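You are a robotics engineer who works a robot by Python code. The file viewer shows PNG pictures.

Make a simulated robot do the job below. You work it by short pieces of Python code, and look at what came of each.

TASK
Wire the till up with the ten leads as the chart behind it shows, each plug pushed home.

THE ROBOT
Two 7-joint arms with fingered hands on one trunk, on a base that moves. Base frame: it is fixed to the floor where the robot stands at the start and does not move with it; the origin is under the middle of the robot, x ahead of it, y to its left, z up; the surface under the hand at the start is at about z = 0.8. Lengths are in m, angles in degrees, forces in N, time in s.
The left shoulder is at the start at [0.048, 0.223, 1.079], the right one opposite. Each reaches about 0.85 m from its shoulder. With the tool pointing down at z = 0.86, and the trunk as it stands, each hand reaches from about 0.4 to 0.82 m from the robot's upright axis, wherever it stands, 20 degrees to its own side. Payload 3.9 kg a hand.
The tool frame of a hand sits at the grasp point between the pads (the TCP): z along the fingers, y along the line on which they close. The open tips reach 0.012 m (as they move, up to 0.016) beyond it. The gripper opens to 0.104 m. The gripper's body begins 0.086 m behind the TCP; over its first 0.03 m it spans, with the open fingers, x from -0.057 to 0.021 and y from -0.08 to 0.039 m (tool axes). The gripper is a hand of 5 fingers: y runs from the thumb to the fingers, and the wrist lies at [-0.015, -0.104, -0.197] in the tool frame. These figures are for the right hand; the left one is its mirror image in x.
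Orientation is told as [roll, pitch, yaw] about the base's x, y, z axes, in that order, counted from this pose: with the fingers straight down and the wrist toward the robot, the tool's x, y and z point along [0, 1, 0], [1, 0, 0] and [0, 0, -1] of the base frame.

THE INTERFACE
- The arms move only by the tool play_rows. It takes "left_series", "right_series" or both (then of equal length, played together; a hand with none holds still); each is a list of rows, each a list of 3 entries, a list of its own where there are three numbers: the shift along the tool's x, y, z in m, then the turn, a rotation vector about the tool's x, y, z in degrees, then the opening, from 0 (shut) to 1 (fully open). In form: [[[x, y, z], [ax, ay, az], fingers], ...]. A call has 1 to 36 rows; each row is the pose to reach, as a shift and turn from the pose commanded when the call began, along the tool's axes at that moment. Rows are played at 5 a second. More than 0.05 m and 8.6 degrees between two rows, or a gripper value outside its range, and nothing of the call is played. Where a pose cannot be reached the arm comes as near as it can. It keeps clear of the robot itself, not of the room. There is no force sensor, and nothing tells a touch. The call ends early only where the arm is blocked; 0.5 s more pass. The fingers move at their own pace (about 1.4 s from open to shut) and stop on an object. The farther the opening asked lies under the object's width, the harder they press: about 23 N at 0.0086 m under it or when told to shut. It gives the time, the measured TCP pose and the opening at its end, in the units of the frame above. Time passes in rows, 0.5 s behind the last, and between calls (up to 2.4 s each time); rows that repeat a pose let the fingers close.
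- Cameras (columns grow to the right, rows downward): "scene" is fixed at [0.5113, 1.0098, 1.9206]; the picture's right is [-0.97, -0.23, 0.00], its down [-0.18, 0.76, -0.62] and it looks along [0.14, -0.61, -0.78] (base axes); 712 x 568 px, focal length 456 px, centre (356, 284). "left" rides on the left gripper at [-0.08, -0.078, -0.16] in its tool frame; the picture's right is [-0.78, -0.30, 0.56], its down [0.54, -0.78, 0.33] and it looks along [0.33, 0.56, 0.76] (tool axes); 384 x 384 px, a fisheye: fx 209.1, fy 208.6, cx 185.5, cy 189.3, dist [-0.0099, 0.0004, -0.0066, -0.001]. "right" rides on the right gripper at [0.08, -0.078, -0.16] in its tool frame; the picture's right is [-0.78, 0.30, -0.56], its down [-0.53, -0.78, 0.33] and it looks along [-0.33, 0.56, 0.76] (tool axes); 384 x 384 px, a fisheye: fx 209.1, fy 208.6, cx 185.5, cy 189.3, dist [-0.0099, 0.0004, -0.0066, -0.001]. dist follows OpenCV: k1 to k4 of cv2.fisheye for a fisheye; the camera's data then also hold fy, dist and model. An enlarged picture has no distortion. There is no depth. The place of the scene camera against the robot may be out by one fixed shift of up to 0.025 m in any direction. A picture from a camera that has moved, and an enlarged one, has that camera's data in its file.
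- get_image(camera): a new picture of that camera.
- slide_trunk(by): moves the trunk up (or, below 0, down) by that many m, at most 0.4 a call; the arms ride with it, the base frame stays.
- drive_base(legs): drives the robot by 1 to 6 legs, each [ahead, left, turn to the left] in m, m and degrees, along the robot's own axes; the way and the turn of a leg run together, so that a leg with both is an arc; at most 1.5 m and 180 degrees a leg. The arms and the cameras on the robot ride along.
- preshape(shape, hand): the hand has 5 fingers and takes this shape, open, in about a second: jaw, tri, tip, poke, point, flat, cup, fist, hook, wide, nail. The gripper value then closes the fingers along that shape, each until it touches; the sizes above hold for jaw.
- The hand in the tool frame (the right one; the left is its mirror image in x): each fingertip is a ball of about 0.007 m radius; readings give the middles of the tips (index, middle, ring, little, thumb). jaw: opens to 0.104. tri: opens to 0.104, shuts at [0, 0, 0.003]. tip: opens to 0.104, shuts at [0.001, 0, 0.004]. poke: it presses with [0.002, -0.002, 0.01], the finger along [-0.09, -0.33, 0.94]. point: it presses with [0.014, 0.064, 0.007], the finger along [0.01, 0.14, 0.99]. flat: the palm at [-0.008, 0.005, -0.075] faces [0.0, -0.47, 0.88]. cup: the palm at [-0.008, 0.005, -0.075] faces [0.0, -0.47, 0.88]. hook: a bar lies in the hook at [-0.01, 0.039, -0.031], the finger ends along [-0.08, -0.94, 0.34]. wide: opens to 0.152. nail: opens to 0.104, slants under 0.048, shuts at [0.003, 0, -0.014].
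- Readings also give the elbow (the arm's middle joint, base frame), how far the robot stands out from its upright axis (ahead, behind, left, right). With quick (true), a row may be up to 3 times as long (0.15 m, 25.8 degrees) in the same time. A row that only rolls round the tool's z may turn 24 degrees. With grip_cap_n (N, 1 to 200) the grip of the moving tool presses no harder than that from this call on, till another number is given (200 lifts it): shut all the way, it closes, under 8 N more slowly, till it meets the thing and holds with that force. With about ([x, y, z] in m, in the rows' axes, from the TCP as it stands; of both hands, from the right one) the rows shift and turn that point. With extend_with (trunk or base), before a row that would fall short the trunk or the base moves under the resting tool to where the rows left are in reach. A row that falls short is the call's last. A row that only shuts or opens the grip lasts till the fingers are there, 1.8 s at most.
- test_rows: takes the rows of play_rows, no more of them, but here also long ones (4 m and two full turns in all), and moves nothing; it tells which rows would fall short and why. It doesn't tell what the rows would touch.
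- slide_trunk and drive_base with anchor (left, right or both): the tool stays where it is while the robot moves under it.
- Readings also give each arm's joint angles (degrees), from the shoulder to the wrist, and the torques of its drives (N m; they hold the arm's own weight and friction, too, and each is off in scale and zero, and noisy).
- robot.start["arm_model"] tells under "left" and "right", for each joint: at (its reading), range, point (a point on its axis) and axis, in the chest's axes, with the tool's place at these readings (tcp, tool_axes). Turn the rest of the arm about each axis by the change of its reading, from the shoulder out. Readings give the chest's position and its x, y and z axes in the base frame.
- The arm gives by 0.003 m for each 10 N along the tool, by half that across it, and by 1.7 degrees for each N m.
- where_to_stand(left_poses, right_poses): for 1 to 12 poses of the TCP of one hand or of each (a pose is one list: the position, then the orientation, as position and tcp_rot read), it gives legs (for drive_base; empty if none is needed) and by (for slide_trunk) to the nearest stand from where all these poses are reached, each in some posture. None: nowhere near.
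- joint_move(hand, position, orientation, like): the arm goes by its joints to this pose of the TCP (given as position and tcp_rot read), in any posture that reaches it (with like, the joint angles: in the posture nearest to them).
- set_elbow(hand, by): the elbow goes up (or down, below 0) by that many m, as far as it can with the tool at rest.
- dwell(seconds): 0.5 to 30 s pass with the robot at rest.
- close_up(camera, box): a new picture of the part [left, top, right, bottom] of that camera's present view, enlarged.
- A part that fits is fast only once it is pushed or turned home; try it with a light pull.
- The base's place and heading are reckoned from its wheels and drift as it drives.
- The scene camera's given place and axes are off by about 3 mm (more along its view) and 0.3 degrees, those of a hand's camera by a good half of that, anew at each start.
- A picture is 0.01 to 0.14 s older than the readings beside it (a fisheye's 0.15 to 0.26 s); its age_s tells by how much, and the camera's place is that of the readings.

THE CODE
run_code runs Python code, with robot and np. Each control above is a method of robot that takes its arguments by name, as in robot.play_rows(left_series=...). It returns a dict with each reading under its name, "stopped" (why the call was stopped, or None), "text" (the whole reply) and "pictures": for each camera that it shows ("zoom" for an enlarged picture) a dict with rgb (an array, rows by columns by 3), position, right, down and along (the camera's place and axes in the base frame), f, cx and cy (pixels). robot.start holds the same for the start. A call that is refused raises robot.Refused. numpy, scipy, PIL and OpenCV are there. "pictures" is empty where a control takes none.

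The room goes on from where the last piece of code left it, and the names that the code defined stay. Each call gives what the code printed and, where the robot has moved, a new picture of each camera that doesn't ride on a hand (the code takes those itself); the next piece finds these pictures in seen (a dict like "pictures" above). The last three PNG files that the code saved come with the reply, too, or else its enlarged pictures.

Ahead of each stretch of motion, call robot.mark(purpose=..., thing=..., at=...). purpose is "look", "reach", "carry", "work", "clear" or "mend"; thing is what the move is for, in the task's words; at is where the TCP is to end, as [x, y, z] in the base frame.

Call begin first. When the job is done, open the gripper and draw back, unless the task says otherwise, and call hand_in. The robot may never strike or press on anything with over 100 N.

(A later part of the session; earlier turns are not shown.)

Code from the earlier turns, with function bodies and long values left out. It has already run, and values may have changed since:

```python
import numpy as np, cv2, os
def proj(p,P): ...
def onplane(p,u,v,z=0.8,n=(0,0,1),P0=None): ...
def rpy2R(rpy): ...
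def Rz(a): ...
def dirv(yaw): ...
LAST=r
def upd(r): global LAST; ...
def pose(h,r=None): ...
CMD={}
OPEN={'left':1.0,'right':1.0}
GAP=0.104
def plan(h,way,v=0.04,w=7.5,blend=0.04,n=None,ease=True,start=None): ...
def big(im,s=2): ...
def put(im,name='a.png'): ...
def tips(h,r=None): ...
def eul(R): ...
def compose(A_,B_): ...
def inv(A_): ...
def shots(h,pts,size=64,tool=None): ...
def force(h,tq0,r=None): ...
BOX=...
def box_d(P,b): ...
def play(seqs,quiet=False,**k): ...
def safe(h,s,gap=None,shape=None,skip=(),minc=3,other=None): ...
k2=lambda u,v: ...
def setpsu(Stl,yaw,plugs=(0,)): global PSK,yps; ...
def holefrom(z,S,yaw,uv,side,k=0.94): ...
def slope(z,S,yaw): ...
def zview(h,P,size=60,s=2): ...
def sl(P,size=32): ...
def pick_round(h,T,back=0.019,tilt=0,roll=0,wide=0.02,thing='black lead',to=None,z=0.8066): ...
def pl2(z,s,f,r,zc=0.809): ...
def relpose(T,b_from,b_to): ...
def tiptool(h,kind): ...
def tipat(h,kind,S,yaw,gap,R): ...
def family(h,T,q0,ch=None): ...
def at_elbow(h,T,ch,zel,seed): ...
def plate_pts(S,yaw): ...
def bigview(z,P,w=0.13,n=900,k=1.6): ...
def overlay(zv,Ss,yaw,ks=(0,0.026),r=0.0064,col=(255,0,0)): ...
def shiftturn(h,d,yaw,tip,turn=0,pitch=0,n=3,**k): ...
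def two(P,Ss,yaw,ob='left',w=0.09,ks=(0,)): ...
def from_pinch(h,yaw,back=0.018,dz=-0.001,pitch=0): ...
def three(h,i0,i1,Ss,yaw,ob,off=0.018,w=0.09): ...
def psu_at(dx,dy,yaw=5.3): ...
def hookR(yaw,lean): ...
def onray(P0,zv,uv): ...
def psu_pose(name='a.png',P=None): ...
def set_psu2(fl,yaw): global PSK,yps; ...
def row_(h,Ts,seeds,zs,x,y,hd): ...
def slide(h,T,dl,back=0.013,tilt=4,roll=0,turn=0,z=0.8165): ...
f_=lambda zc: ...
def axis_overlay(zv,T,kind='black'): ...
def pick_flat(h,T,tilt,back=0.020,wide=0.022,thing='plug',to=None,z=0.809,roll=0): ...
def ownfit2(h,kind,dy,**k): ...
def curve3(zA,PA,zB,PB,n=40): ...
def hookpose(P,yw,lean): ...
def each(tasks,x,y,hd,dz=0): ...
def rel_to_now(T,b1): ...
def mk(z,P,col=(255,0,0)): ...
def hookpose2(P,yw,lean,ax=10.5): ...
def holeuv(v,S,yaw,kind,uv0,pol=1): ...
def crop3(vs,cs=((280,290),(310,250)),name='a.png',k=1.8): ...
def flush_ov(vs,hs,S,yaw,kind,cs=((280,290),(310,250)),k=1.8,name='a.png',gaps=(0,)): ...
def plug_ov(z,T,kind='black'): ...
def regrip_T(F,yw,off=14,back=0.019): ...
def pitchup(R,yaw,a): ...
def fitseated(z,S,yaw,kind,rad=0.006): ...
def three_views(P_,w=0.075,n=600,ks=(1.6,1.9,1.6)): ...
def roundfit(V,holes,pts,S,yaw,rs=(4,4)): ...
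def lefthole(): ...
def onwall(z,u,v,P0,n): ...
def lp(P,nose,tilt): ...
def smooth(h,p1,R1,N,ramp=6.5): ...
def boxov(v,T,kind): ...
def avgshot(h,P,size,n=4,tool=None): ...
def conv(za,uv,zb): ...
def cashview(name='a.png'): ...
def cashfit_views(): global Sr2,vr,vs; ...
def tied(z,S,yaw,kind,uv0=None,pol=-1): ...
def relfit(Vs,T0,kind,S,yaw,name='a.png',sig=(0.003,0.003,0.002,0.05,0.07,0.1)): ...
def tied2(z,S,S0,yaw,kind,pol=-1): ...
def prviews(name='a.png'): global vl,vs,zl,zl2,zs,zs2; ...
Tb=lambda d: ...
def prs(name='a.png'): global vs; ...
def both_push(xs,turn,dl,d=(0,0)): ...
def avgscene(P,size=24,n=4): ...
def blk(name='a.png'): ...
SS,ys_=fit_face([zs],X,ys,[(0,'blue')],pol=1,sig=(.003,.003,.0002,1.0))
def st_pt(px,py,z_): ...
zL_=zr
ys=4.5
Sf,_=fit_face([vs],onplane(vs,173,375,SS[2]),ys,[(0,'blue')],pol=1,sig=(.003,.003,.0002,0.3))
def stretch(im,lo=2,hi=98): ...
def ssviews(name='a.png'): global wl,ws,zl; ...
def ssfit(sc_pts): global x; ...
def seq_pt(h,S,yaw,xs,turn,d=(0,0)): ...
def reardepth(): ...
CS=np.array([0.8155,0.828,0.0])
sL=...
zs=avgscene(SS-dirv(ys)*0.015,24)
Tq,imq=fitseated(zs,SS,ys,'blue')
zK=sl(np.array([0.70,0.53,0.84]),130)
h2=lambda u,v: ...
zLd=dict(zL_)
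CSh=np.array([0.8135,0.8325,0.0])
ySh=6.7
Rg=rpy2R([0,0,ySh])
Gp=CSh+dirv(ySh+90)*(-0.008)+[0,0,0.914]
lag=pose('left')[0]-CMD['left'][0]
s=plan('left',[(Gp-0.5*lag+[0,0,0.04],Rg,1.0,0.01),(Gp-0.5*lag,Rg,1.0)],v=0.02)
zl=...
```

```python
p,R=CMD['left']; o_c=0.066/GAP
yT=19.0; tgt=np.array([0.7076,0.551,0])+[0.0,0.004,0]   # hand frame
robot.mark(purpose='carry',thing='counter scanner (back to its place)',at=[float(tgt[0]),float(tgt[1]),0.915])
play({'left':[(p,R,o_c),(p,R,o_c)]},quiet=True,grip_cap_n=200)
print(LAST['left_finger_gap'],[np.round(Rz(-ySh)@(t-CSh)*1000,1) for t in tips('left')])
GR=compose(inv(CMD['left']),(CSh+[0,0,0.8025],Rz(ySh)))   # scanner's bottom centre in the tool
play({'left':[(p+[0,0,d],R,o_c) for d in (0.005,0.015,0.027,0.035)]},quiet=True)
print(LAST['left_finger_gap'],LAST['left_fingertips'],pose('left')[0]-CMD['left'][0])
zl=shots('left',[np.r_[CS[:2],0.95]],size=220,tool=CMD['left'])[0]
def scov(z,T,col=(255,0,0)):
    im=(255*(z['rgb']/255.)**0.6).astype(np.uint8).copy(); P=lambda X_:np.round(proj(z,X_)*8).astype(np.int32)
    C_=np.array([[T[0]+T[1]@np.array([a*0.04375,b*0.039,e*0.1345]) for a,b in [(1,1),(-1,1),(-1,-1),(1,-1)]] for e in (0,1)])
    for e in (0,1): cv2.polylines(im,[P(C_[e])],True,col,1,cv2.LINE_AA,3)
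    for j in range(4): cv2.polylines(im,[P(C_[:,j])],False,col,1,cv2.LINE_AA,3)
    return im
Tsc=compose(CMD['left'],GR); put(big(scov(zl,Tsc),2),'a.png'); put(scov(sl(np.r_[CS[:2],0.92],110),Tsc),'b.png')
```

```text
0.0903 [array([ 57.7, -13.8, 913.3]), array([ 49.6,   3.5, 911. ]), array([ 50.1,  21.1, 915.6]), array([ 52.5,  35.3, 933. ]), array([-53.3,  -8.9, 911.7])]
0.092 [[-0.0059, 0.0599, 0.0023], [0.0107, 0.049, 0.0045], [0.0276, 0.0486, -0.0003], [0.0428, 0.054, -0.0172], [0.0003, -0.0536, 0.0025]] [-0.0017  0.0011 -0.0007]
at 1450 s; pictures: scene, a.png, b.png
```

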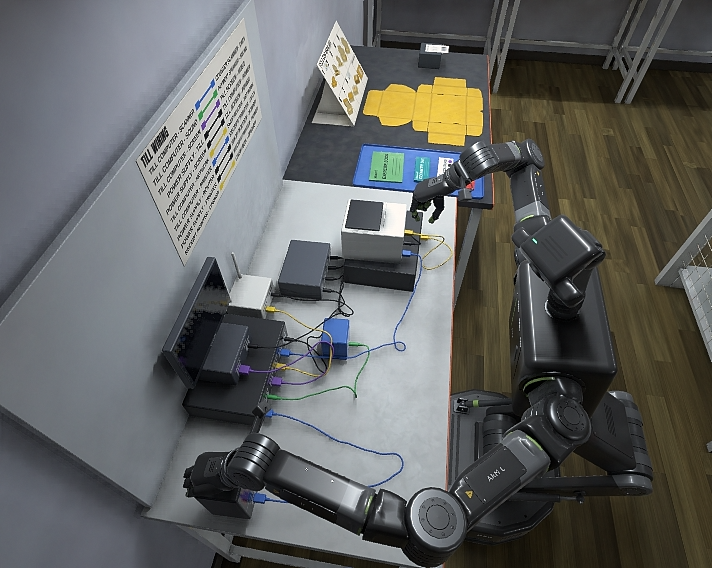

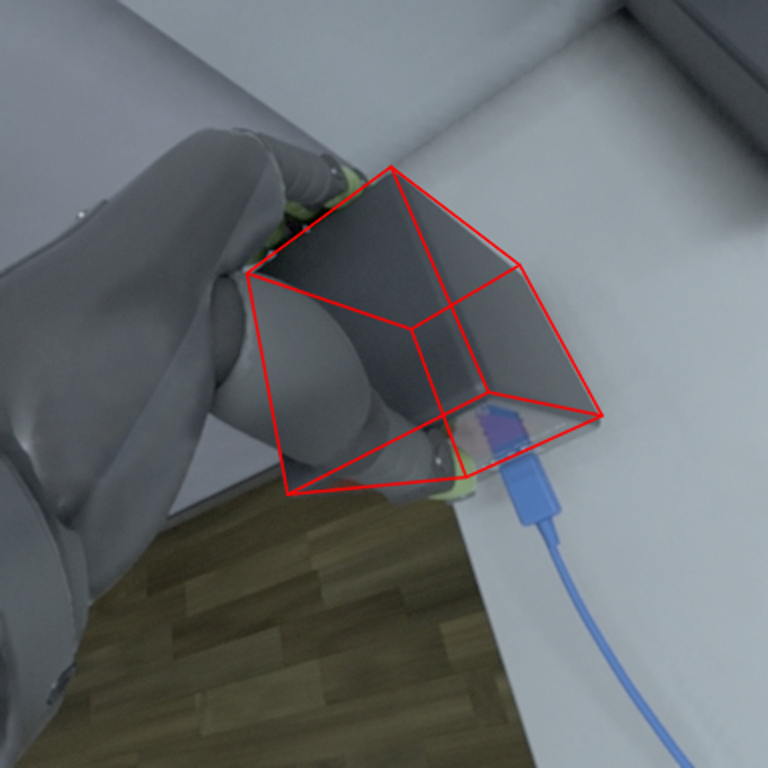

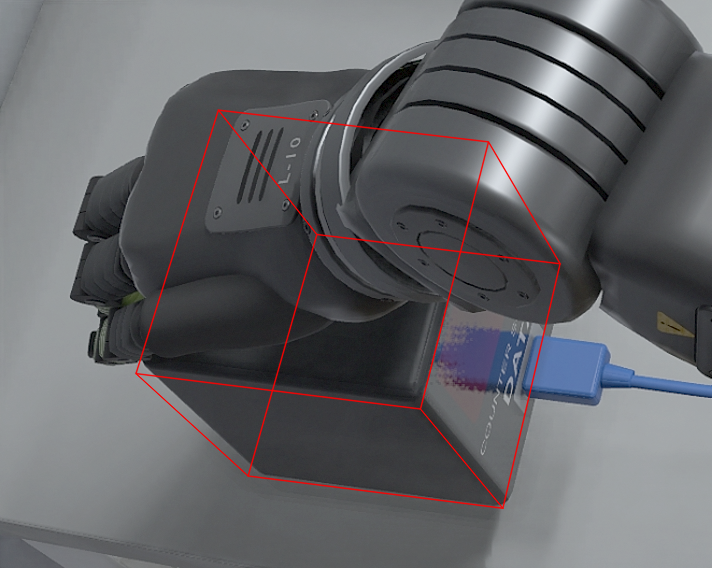

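```python
def scT(x_,y_,zb,yaw): return compose((np.array([x_,y_,zb]),Rz(yaw)),inv(GR))
W=[scT(0.745,0.76,0.862,8)+(o_c,0.05),scT(0.665,0.63,0.855,11)+(o_c,0.03),scT(0.660,0.596,0.822,12)+(o_c,)]
s=plan('left',W,v=0.025,w=5)
ok=safe('left',s,gap=0.088,skip=('scanner',))
cs_=[]
for p_,R_,_ in s:
    Tq=compose((p_,R_),GR); C_=np.array([Tq[0]+Tq[1]@np.array([a*0.04375,b*0.039,e]) for a in (-1,0,1) for b in (-1,0,1) for e in (0,0.03,0.06)]); cs_.append(min(box_d(C_,BOX[k]).min() for k in ('comp','pl_pcscan','pl_sound','speaker')))
print(np.round(cs_,3))
if ok and min(cs_)>0.015:
    play({'left':s},quiet=True); print(LAST['stopped'],LAST['left_finger_gap'],pose('left')[0]-CMD['left'][0])
    Tsc=compose(CMD['left'],GR); zl=shots('left',[Tsc[0]+[0.0,-0.04,0.03]],size=220,tool=CMD['left'])[0]
    put(big(scov(zl,Tsc),2),'a.png'); put(scov(sl(np.array([0.67,0.58,0.85]),160),Tsc),'b.png')
```

```text
left 15 rows; clear (115.0, 'comp', 'index', 7) q [ 121.   46. -106.  116.   68.  -76.   82.] OK
[0.129 0.117 0.104 0.088 0.074 0.065 0.061 0.056 0.053 0.06  0.071 0.078 0.08  0.082 0.083]
None 0.0923 [-0.0008 -0.0012 -0.001 ]
at 1453 s; pictures: scene, a.png, b.png
```

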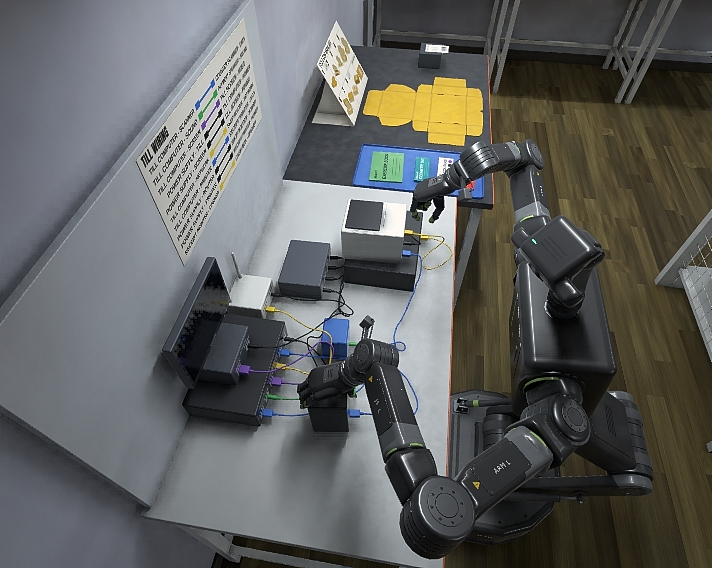

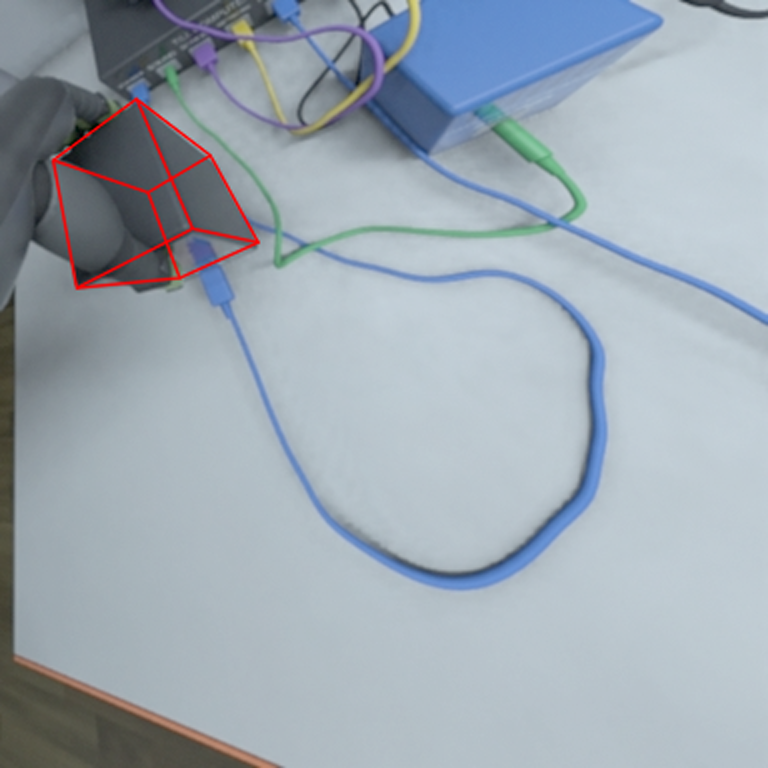

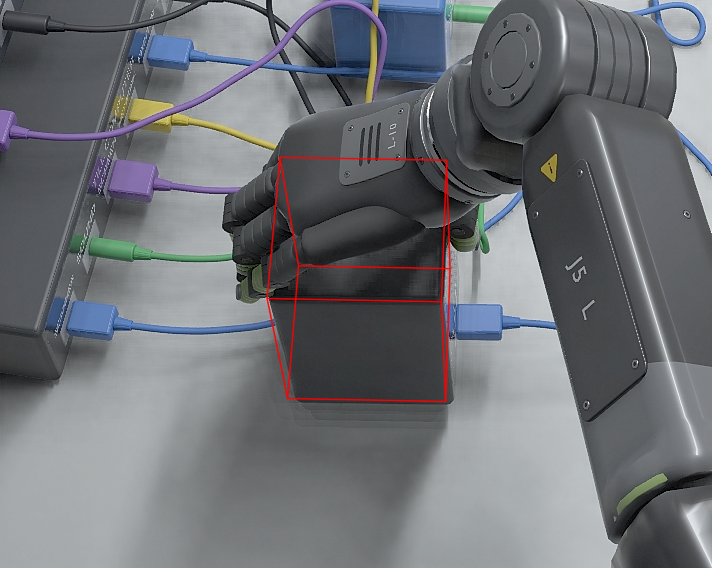

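```python
zK2=sl(np.array([0.67,0.58,0.85]),160); zl2_=zl
print('left cam, on table',[np.round(onplane(zl,*h2(*q),0.8045)[:2],3).tolist() for q in [(252,223),(290,236),(350,262),(430,279),(490,272)]])
curve3(zK2,[(487,228),(505,213),(520,195)],zl,[h2(*q) for q in [(252,223),(290,236),(350,262),(430,279),(490,272),(560,292),(598,350)]])
for z_ in (0.8257,0.815,0.805): print(z_,[np.round(onplane(zK2,*q,z_)[:2],3).tolist() for q in [(135,326),(170,329),(200,330),(240,327),(270,323)]])
zr=shots('right',[np.array([0.62,0.54,0.82])],size=110,tool=pose('right'))[0]; put(big((255*(zr['rgb']/255.)**0.7).astype(np.uint8),2),'a.png')
zl3=shots('left',[Tsc[0]+[0.0,-0.06,0.0]],size=110,tool=CMD['left'])[0]; put(big(scov(zl3,Tsc),2),'b.png')
print('scanner corners',[np.round(Tsc[0]+Tsc[1]@np.array([a*0.04375,b*0.039,0]),3) for a,b in [(1,1),(-1,1),(-1,-1),(1,-1)]])
```

```text
left cam, on table [[0.643, 0.552], [0.626, 0.526], [0.601, 0.492], [0.584, 0.453], [0.584, 0.424]]
(487, 228) [([0.6126, 0.5077, 0.7961], np.float64(0.0))]
(505, 213) [([0.604, 0.4963, 0.7973], np.float64(0.1))]
(520, 195) [([0.5976, 0.4848, 0.8014], np.float64(0.1))]
0.8257 [[0.789, 0.624], [0.77, 0.621], [0.753, 0.618], [0.732, 0.611], [0.716, 0.605]]
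0.815 [[0.792, 0.62], [0.772, 0.618], [0.755, 0.614], [0.734, 0.607], [0.718, 0.601]]
0.805 [[0.795, 0.617], [0.775, 0.614], [0.758, 0.611], [0.736, 0.604], [0.72, 0.597]]
scanner corners [array([0.695, 0.643, 0.822]), array([0.609, 0.625, 0.822]), array([0.625, 0.549, 0.822]), array([0.711, 0.567, 0.822])]
at 1453 s; pictures: a.png, b.png
```

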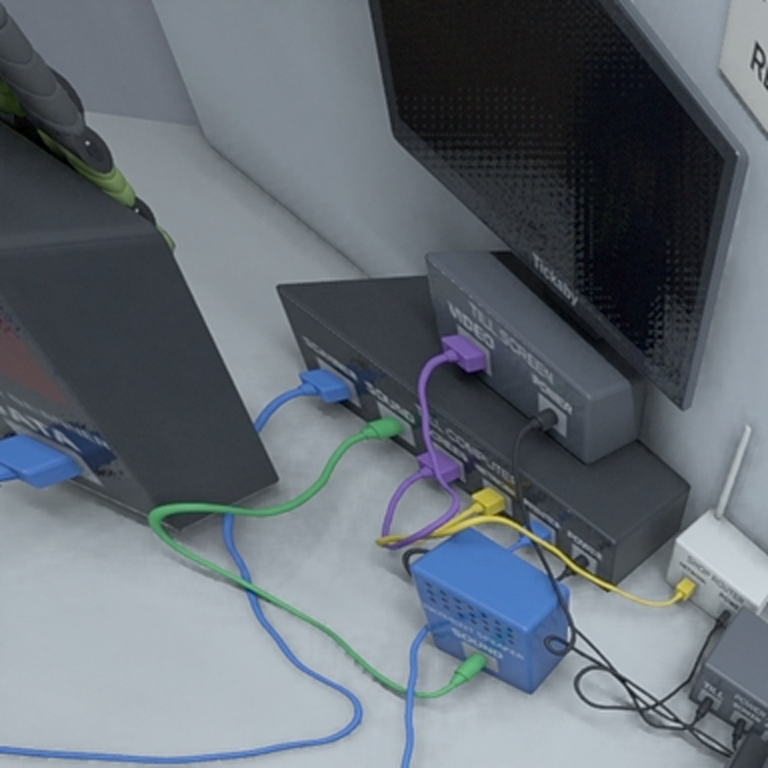

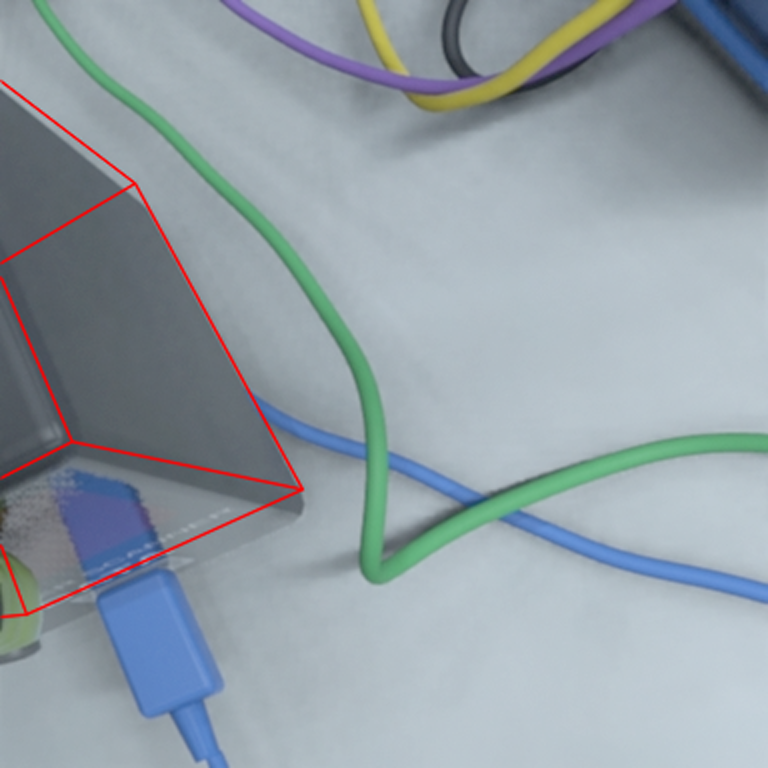

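```python
spk0=sl(np.array([0.69,0.39,0.86]),70)
W=[scT(0.670,0.588,0.8155,15)+(o_c,0.005),scT(0.7135,0.546,0.8135,30)+(o_c,)]
s=plan('left',W,v=0.009,w=3)
if safe('left',s,gap=0.088,skip=('scanner',)):
    tq0=np.array(LAST['left_joint torques']); play({'left':s},quiet=True); print(LAST['stopped'],LAST['left_finger_gap'],pose('left')[0]-CMD['left'][0],force('left',tq0))
def scviews():
    global Tsc,zK2,zl,zr
    Tsc=compose(CMD['left'],GR); zl=shots('left',[Tsc[0]+[-0.02,-0.05,0.02]],size=160,tool=CMD['left'])[0]; zK2=sl(np.array([0.70,0.53,0.85]),140)
    zr=shots('right',[np.array([0.69,0.50,0.83])],size=80,tool=pose('right'))[0]
    put(np.hstack([big(scov(zl,Tsc),2),big((255*(zr['rgb']/255.)**0.7).astype(np.uint8),2)]),'a.png'); put((255*(zK2['rgb']/255.)**0.7).astype(np.uint8),'b.png')
scviews()
```

```text
left 11 rows; clear (77.4, 'comp', 'index', 10) q [ 118.   28. -106.   98.   69.  -85.   98.] OK
None 0.0921 [-0.0017 -0.0004 -0.0004] [-0.1  2.2  2.4]
at 1456 s; pictures: scene, a.png, b.png
```

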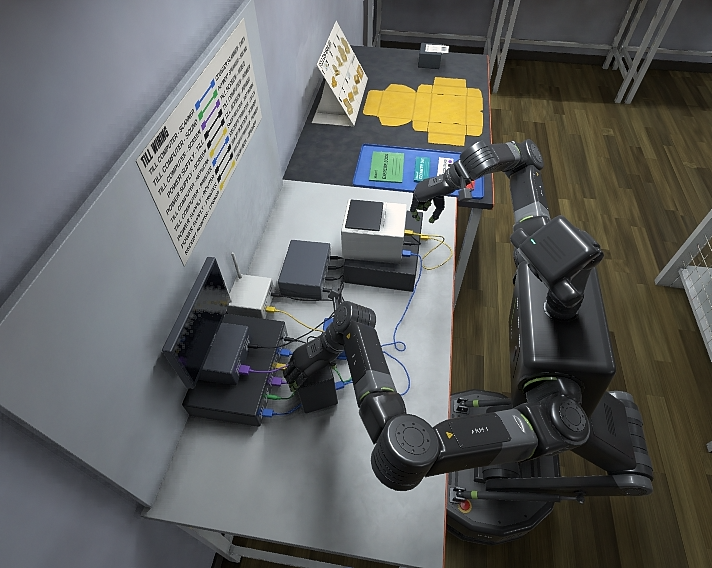

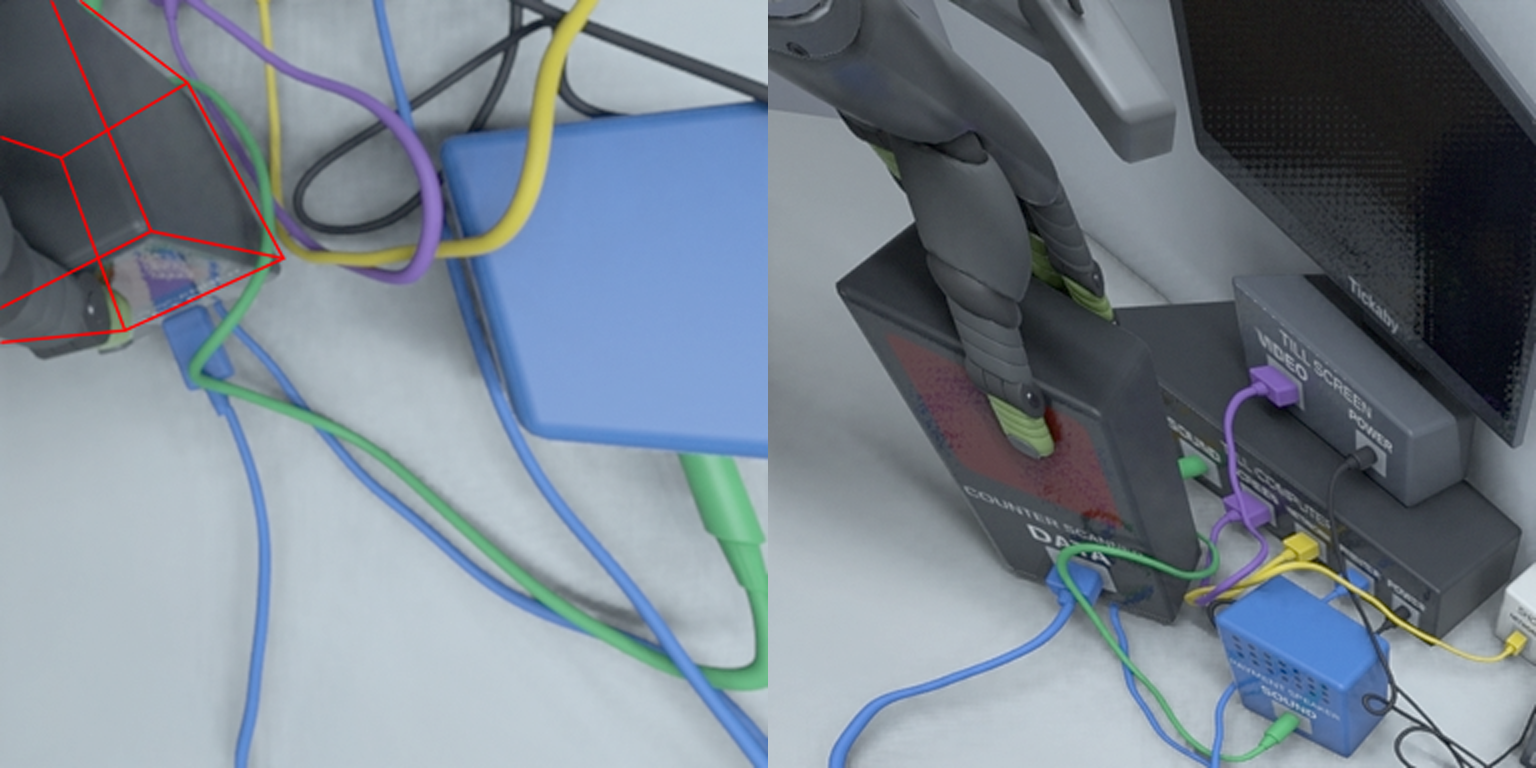

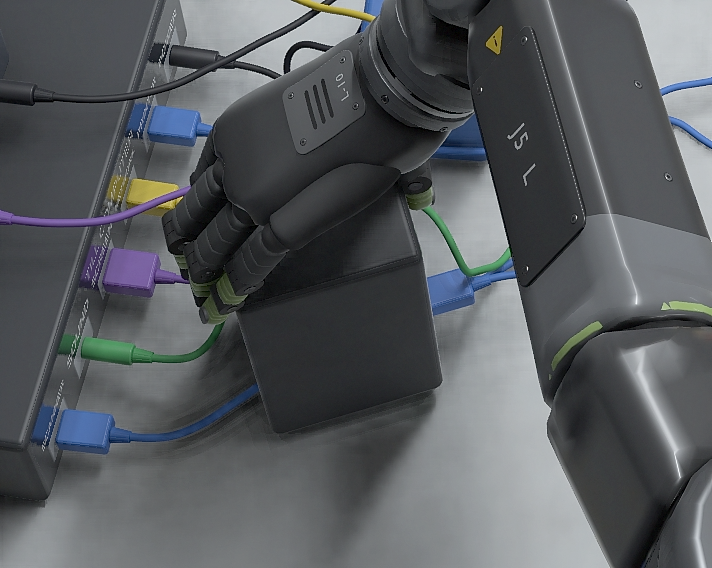

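```python
robot.mark(purpose='mend',thing='counter scanner (its cable swung under it)',at=[0.66,0.66,0.93])
W=[scT(0.675,0.59,0.820,22)+(o_c,0.02),scT(0.662,0.668,0.822,20)+(o_c,)]
s=plan('left',W,v=0.016,w=3)
if safe('left',s,gap=0.088,skip=('scanner',)):
    play({'left':s},quiet=True); print(LAST['stopped'],LAST['left_finger_gap'],pose('left')[0]-CMD['left'][0])
    Tsc=compose(CMD['left'],GR); zl=shots('left',[Tsc[0]+[0.0,-0.07,0.0]],size=160,tool=CMD['left'])[0]; zK2=sl(np.array([0.68,0.58,0.85]),170)
    zr=shots('right',[np.array([0.68,0.56,0.83])],size=90,tool=pose('right'))[0]
    put(np.hstack([big(scov(zl,Tsc),2),big((255*(zr['rgb']/255.)**0.7).astype(np.uint8),2)]),'a.png'); put(scov(zK2,Tsc),'b.png')
```

```text
left 11 rows; clear (80.6, 'comp', 'index', 0) q [ 123.   55. -107.  114.   67.  -78.   79.] OK
None 0.0893 [-0.0018  0.0008 -0.0019]
at 1458 s; pictures: scene, a.png, b.png
```

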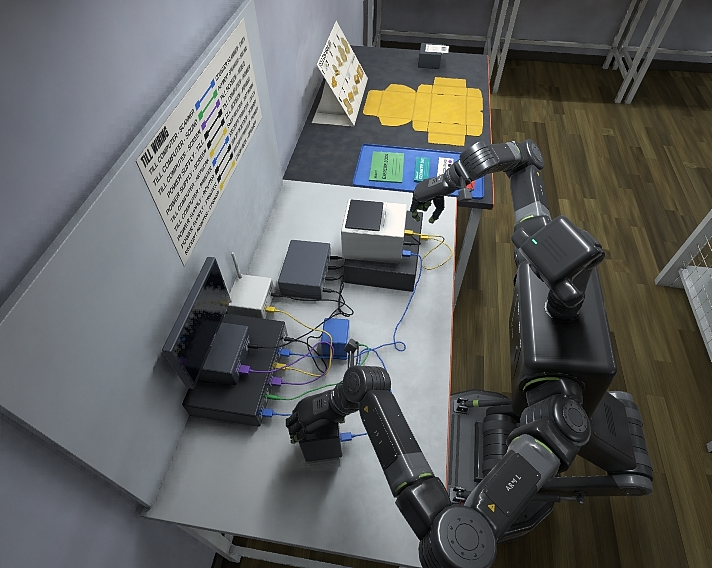

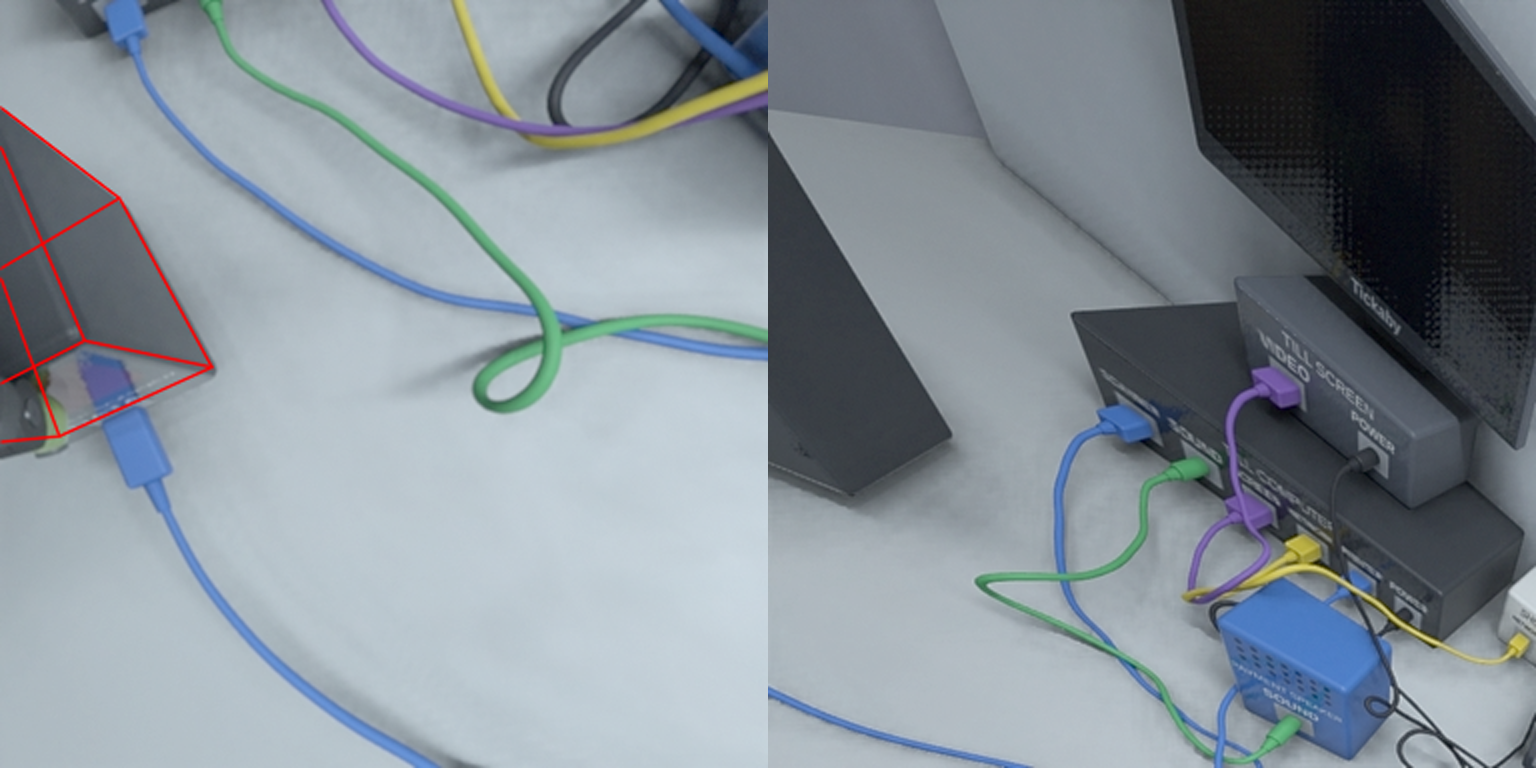

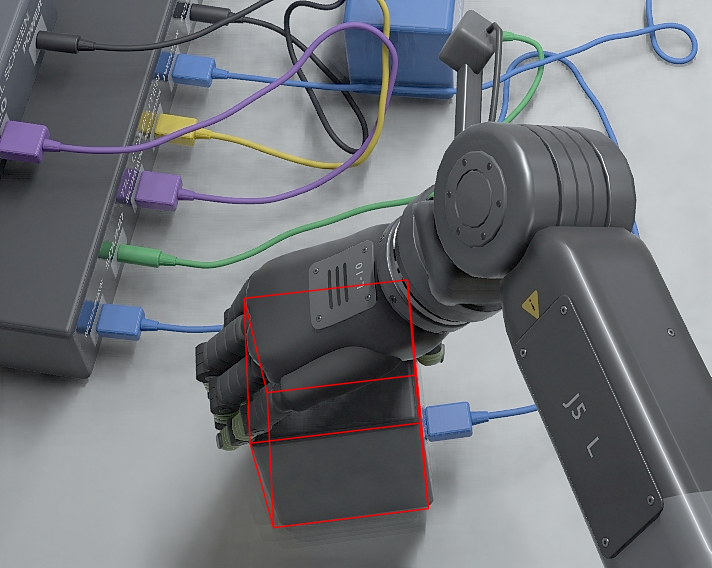

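```python
robot.mark(purpose='carry',thing='counter scanner (back to its place)',at=[float(v) for v in scT(0.707,0.553,0.8025,19)[0]])
tq0=np.array(LAST['left_joint torques'])
s=plan('left',[scT(0.664,0.655,0.8040,20)+(o_c,0.003),scT(0.682,0.600,0.8032,20)+(o_c,)],v=0.009,w=3)
play({'left':s},quiet=True); print(LAST['stopped'],LAST['left_finger_gap'],pose('left')[0]-CMD['left'][0],force('left',tq0))
scviews()
```

```text
None 0.0911 [0.0001 0.002  0.0066] [  0.6  -5.9 -11.5]
at 1461 s; pictures: scene, a.png, b.png
```

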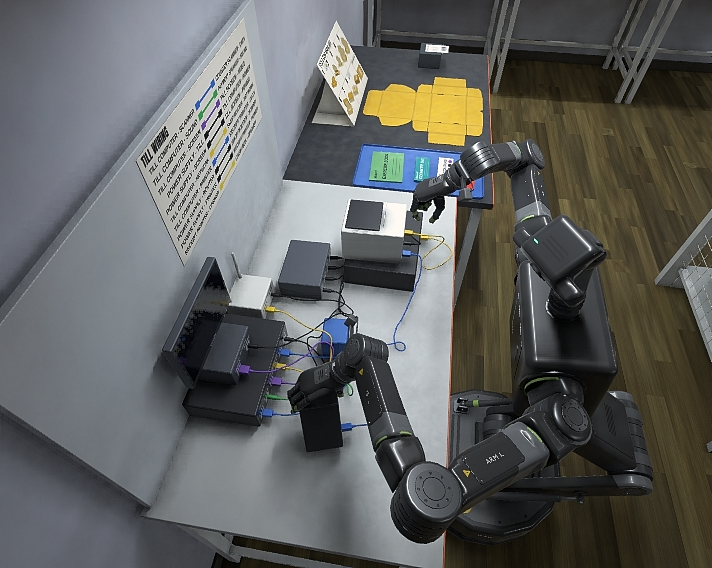

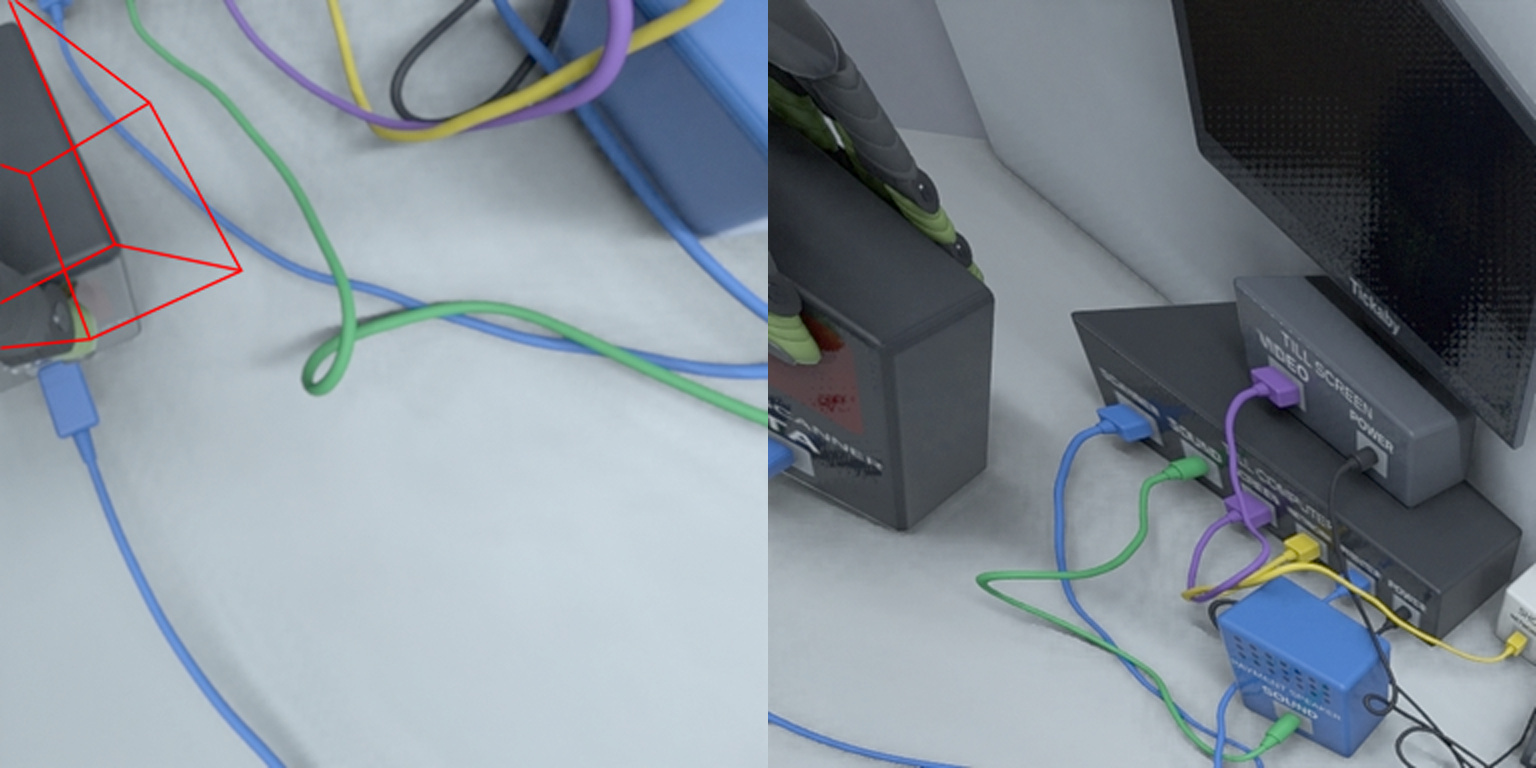

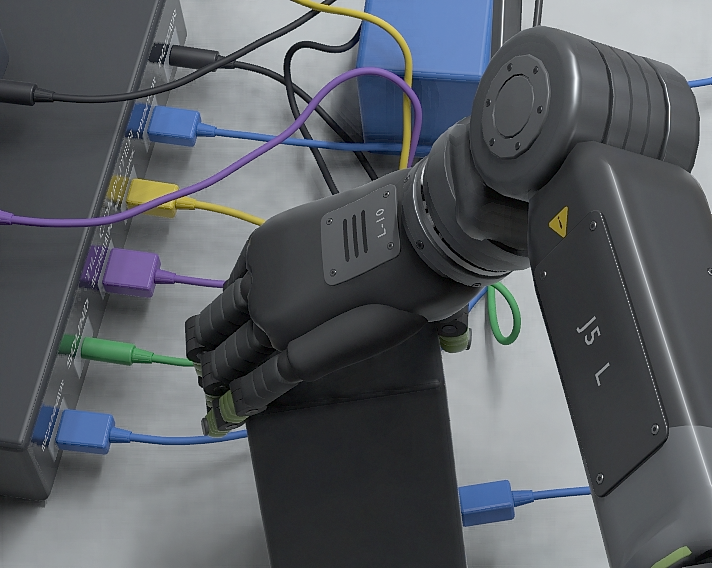

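```python
robot.mark(purpose='mend',thing='counter scanner (tilted in the grip)',at=[float(v) for v in scT(0.666,0.648,0.8025,20)[0]])
s=plan('left',[scT(0.673,0.627,0.8060,20)+(o_c,0.005),scT(0.6665,0.647,0.8025,20)+(o_c,)],v=0.008,w=3)
play({'left':s},quiet=True); print(LAST['stopped'],LAST['left_finger_gap'],pose('left')[0]-CMD['left'][0],force('left',tq0))
Tsc=compose(CMD['left'],GR); zl=shots('left',[Tsc[0]+[0.0,-0.03,0.03]],size=160,tool=CMD['left'])[0]; zK2=sl(np.array([0.67,0.64,0.85]),130)
put(big(scov(zl,Tsc),2),'a.png'); put(scov(zK2,Tsc),'b.png')
```

```text
None 0.0917 [-0.0003 -0.0025  0.0084] [ -0.9   1.6 -14.1]
at 1463 s; pictures: scene, a.png, b.png
```

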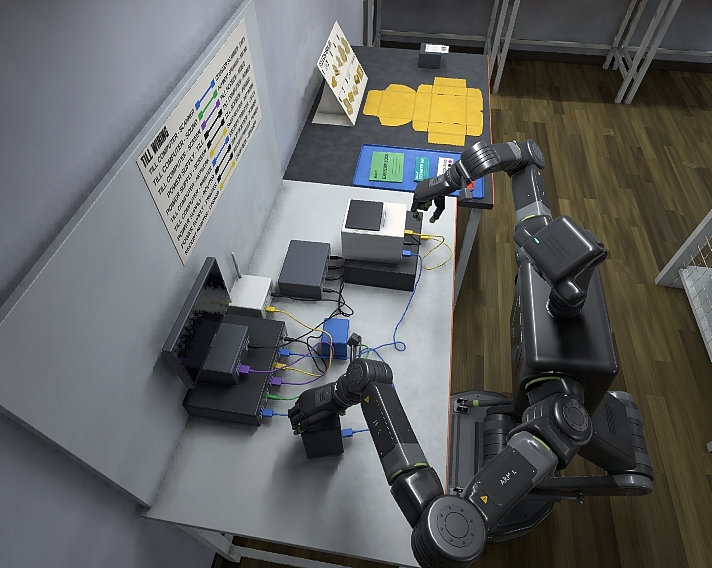

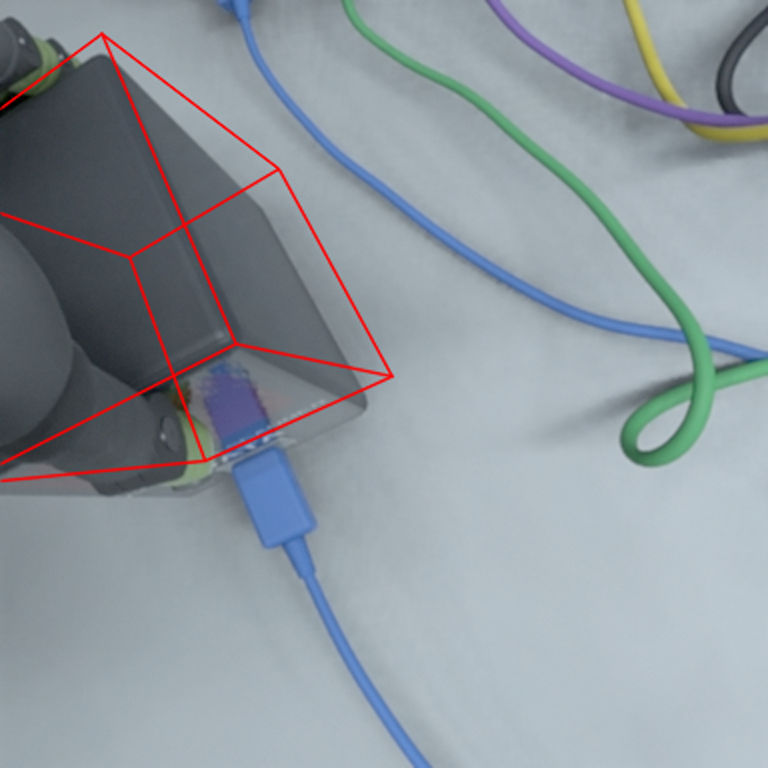

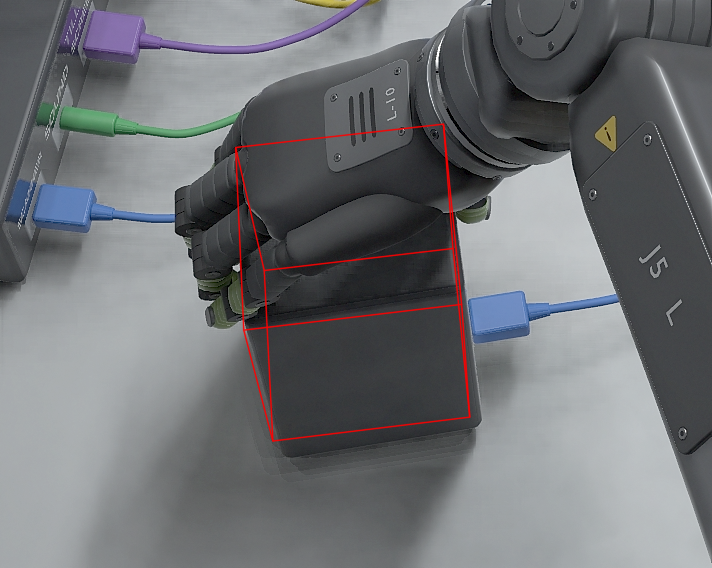

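```python
pa=pose('left')[0].copy(); R=CMD['left'][1]; pc=np.array([0.662,0.657,0.0]); Rg2=rpy2R([0,0,20-90])
s0=[(pa+[0,0.003,-0.002],R,o_c),(pa+[0,0.005,0.0],R,1.0)]
s=s0+plan('left',[(pa+[0,0.006,0.05],R,1.0,0.012),(pc+dirv(20)*(-0.008)+[0,0,0.975],Rg2,1.0)],start=s0[-1],v=0.02,w=7.5)
BOX['scanner']=(tuple((pc+Rz(20)@np.array([-0.04375,0.039,0]))[:2]),20,0.0875,0.078,0.8,0.937)
if safe('left',s[1:],minc=2):
    play({'left':s},quiet=True); print(LAST['stopped'],LAST['left_finger_gap'],pose('left')[0]-CMD['left'][0],LAST['left_joint angles'])
    Tsc=(pc+[0,0,0.8025],Rz(20)); zl=shots('left',[pc+[0,0,0.88]],size=200,tool=CMD['left'])[0]; zK2=sl(np.array([0.67,0.64,0.85]),130)
    put(big(scov(zl,Tsc),2),'a.png'); put(scov(zK2,Tsc),'b.png')
```

```text
left 18 rows; clear (5.9, 'scanner', 'thumb', 0) q [113.  58. -92.  89. 123. -73. -43.] OK
None 0.0944 [-0.0027 -0.0008  0.0011] [111.6, 58.0, -90.2, 90.4, 121.2, -72.4, -42.1]
at 1469 s; pictures: scene, a.png, b.png
```

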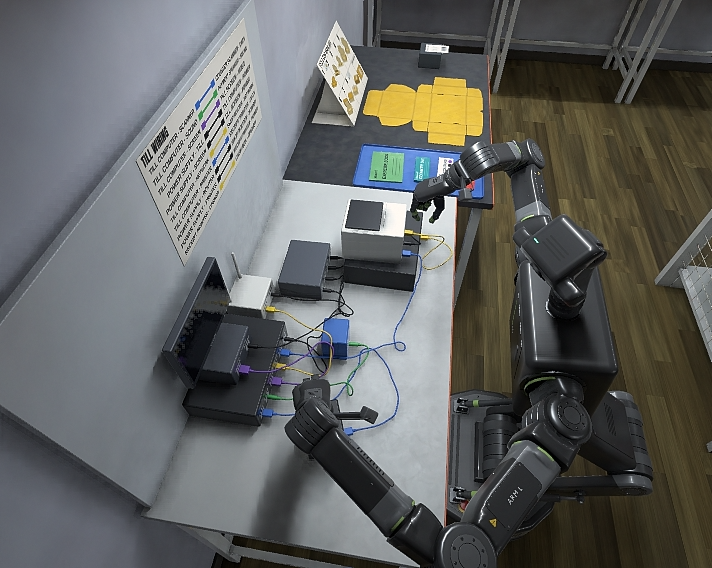

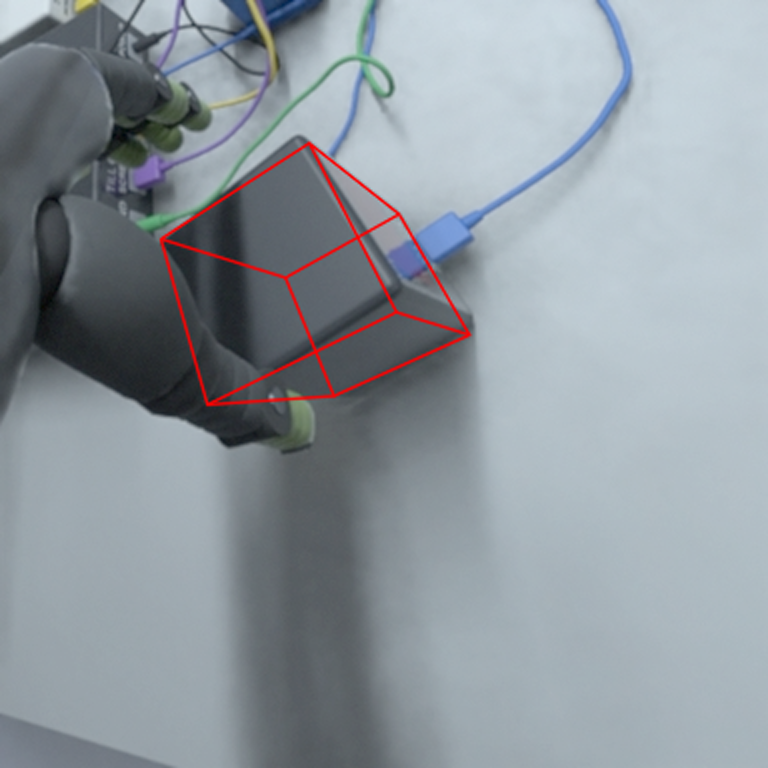

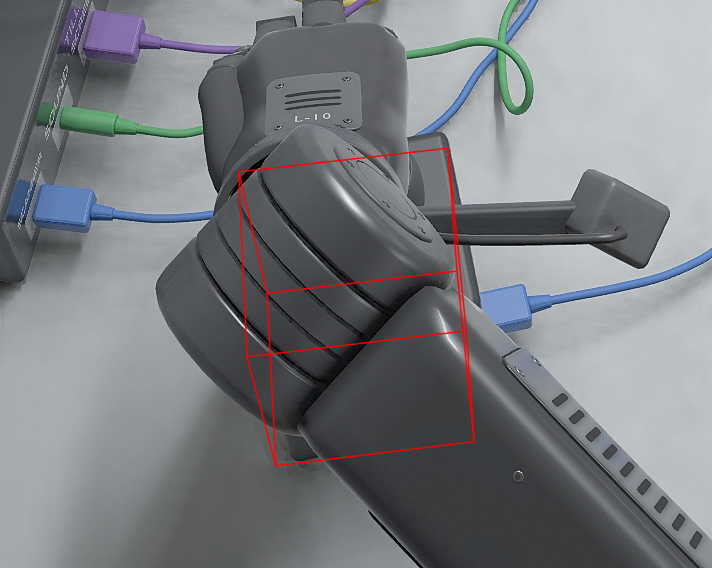

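```python
C=[onplane(zl,*h2(*q),0.937) for q in [(403,284),(299,133),(262,366),(225,187)]]; print([np.round(c_[:2],4) for c_ in C]); print('bottom fl',onplane(zl,*h2(475,329),0.8025),'bottom left edge',onplane(zl,*h2(345,392),0.8025))
print('yaws',np.degrees(np.arctan2(*(C[0]-C[1])[[1,0]]))-90,np.degrees(np.arctan2(*(C[2]-C[0])[[1,0]])),np.degrees(np.arctan2(*(C[3]-C[1])[[1,0]])),np.linalg.norm(C[0]-C[1]))
print(LAST['left_fingertips'])
zr=shots('right',[pc+[0,0,0.87]],size=80,tool=pose('right'))[0]; put(big(scov(zr,Tsc),2),'a.png')
zl4=shots('left',[pc+[-0.03,0,0.87]],size=110,tool=CMD['left'])[0]; put(big((255*(zl4['rgb']/255.)**0.6).astype(np.uint8),2),'b.png')
```

```text
[array([0.6036, 0.6694]), array([0.6384, 0.5996]), array([0.6631, 0.6949]), array([0.6782, 0.6166])]
bottom fl [0.604  0.676  0.8025] bottom left edge [0.6822 0.7067 0.8025]
yaws 26.477891648167343 23.20357551331098 23.218254454644825 0.077996062818333
[[-0.0063, 0.0585, 0.0031], [0.0104, 0.0594, 0.003], [0.0265, 0.0587, 0.0007], [0.0426, 0.0572, -0.0191], [0.0007, -0.059, 0.0014]]
at 1472 s; pictures: a.png, b.png
```

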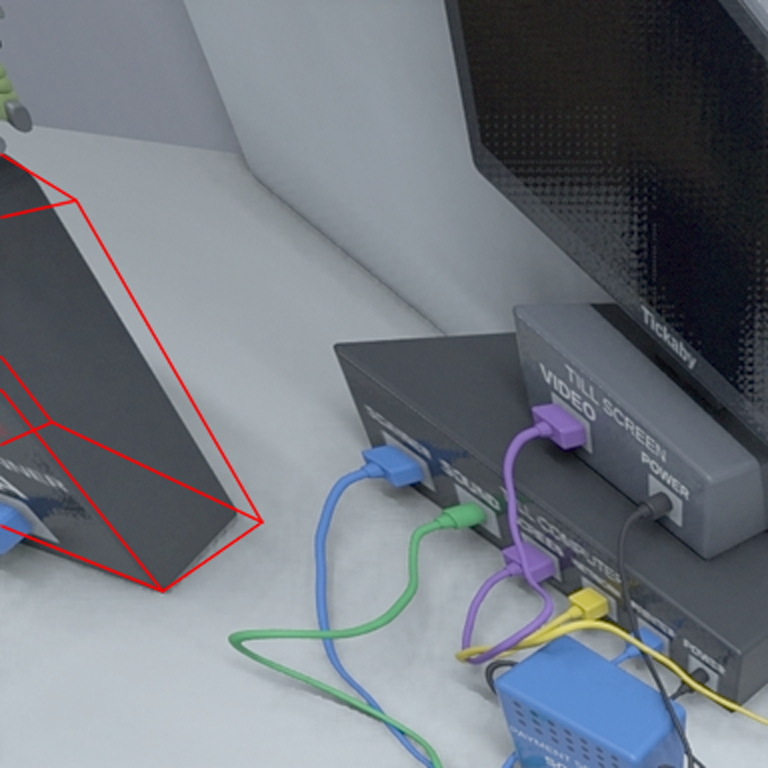

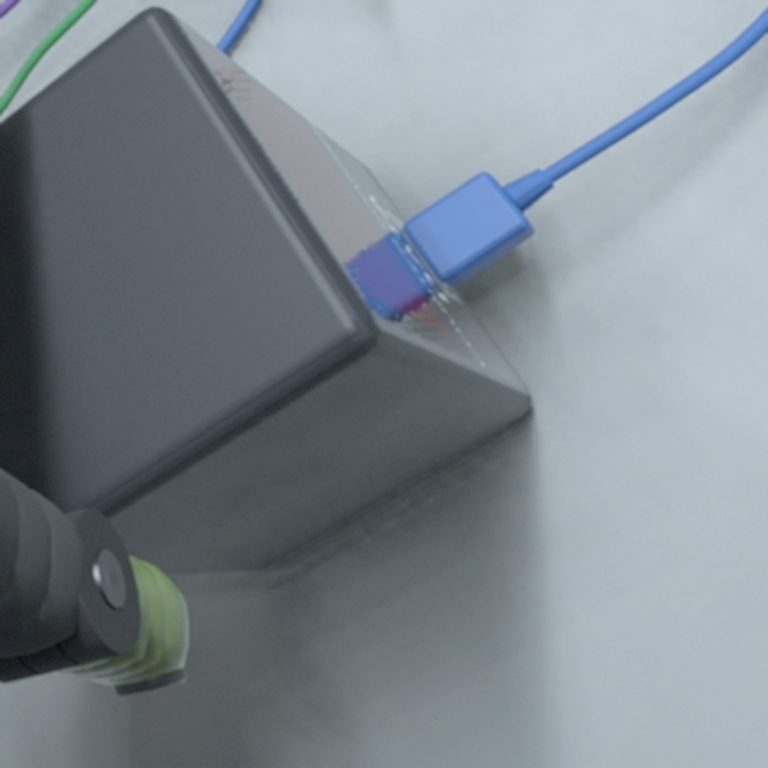

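```python
pc=np.array([0.660,0.654,0.0]); yq=23.3; Rg2=rpy2R([0,0,yq-90]); G2=pc+dirv(yq)*(-0.007)+[0,0,0.912]
BOX['scanner']=(tuple((pc+Rz(yq)@np.array([-0.04375,0.039,0]))[:2]),yq,0.0875,0.078,0.8,0.937)
s=plan('left',[(G2+[0,0,0.045],Rg2,1.0,0.01),(G2,Rg2,1.0)],v=0.02); o_c=0.055/GAP
if safe('left',s,minc=4):
    robot.mark(purpose='reach',thing='counter scanner',at=[float(v) for v in G2])
    play({'left':s},quiet=True); tq0=np.array(LAST['left_joint torques']); print([np.round(Rz(-yq)@(t-pc)*1000,1) for t in tips('left')])
    play({'left':[(G2,Rg2,o_c),(G2,Rg2,o_c)]},quiet=True,grip_cap_n=200)
    print(LAST['left_finger_gap'],[np.round(Rz(-yq)@(t-pc)*1000,1) for t in tips('left')],force('left',tq0),pose('left')[0]-CMD['left'][0])
    GR=compose(inv(CMD['left']),(pc+[0,0,0.8025],Rz(yq))); Tsc=compose(CMD['left'],GR)
    zl=shots('left',[pc+[-0.02,-0.02,0.86]],size=200,tool=CMD['left'])[0]; zr=shots('right',[pc+[0.03,-0.04,0.85]],size=100,tool=pose('right'))[0]
    put(np.hstack([big(scov(zl,Tsc),2),big(scov(zr,Tsc),2)]),'a.png')
```

```text
left 6 rows; clear (12.4, 'scanner', 'thumb', 5) q [106.  60. -93.  94. 117. -64. -41.] OK
[array([-14.7, -57.6, 908.3]), array([  2. , -58.5, 908.4]), array([ 18.1, -57.7, 910.7]), array([ 34.1, -56.1, 930.6]), array([ -8.2,  59.9, 909.8])]
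0.07 [array([-14.3, -44.6, 908.1]), array([  2.6, -43.3, 907.9]), array([ 19.3, -41.5, 911.1]), array([ 34.2, -47.1, 925.7]), array([ -9.4,  45.7, 909.1])] [-0.6 -2.5  0.4] [-0.0016  0.0004 -0.0006]
at 1478 s; pictures: scene, a.png
```

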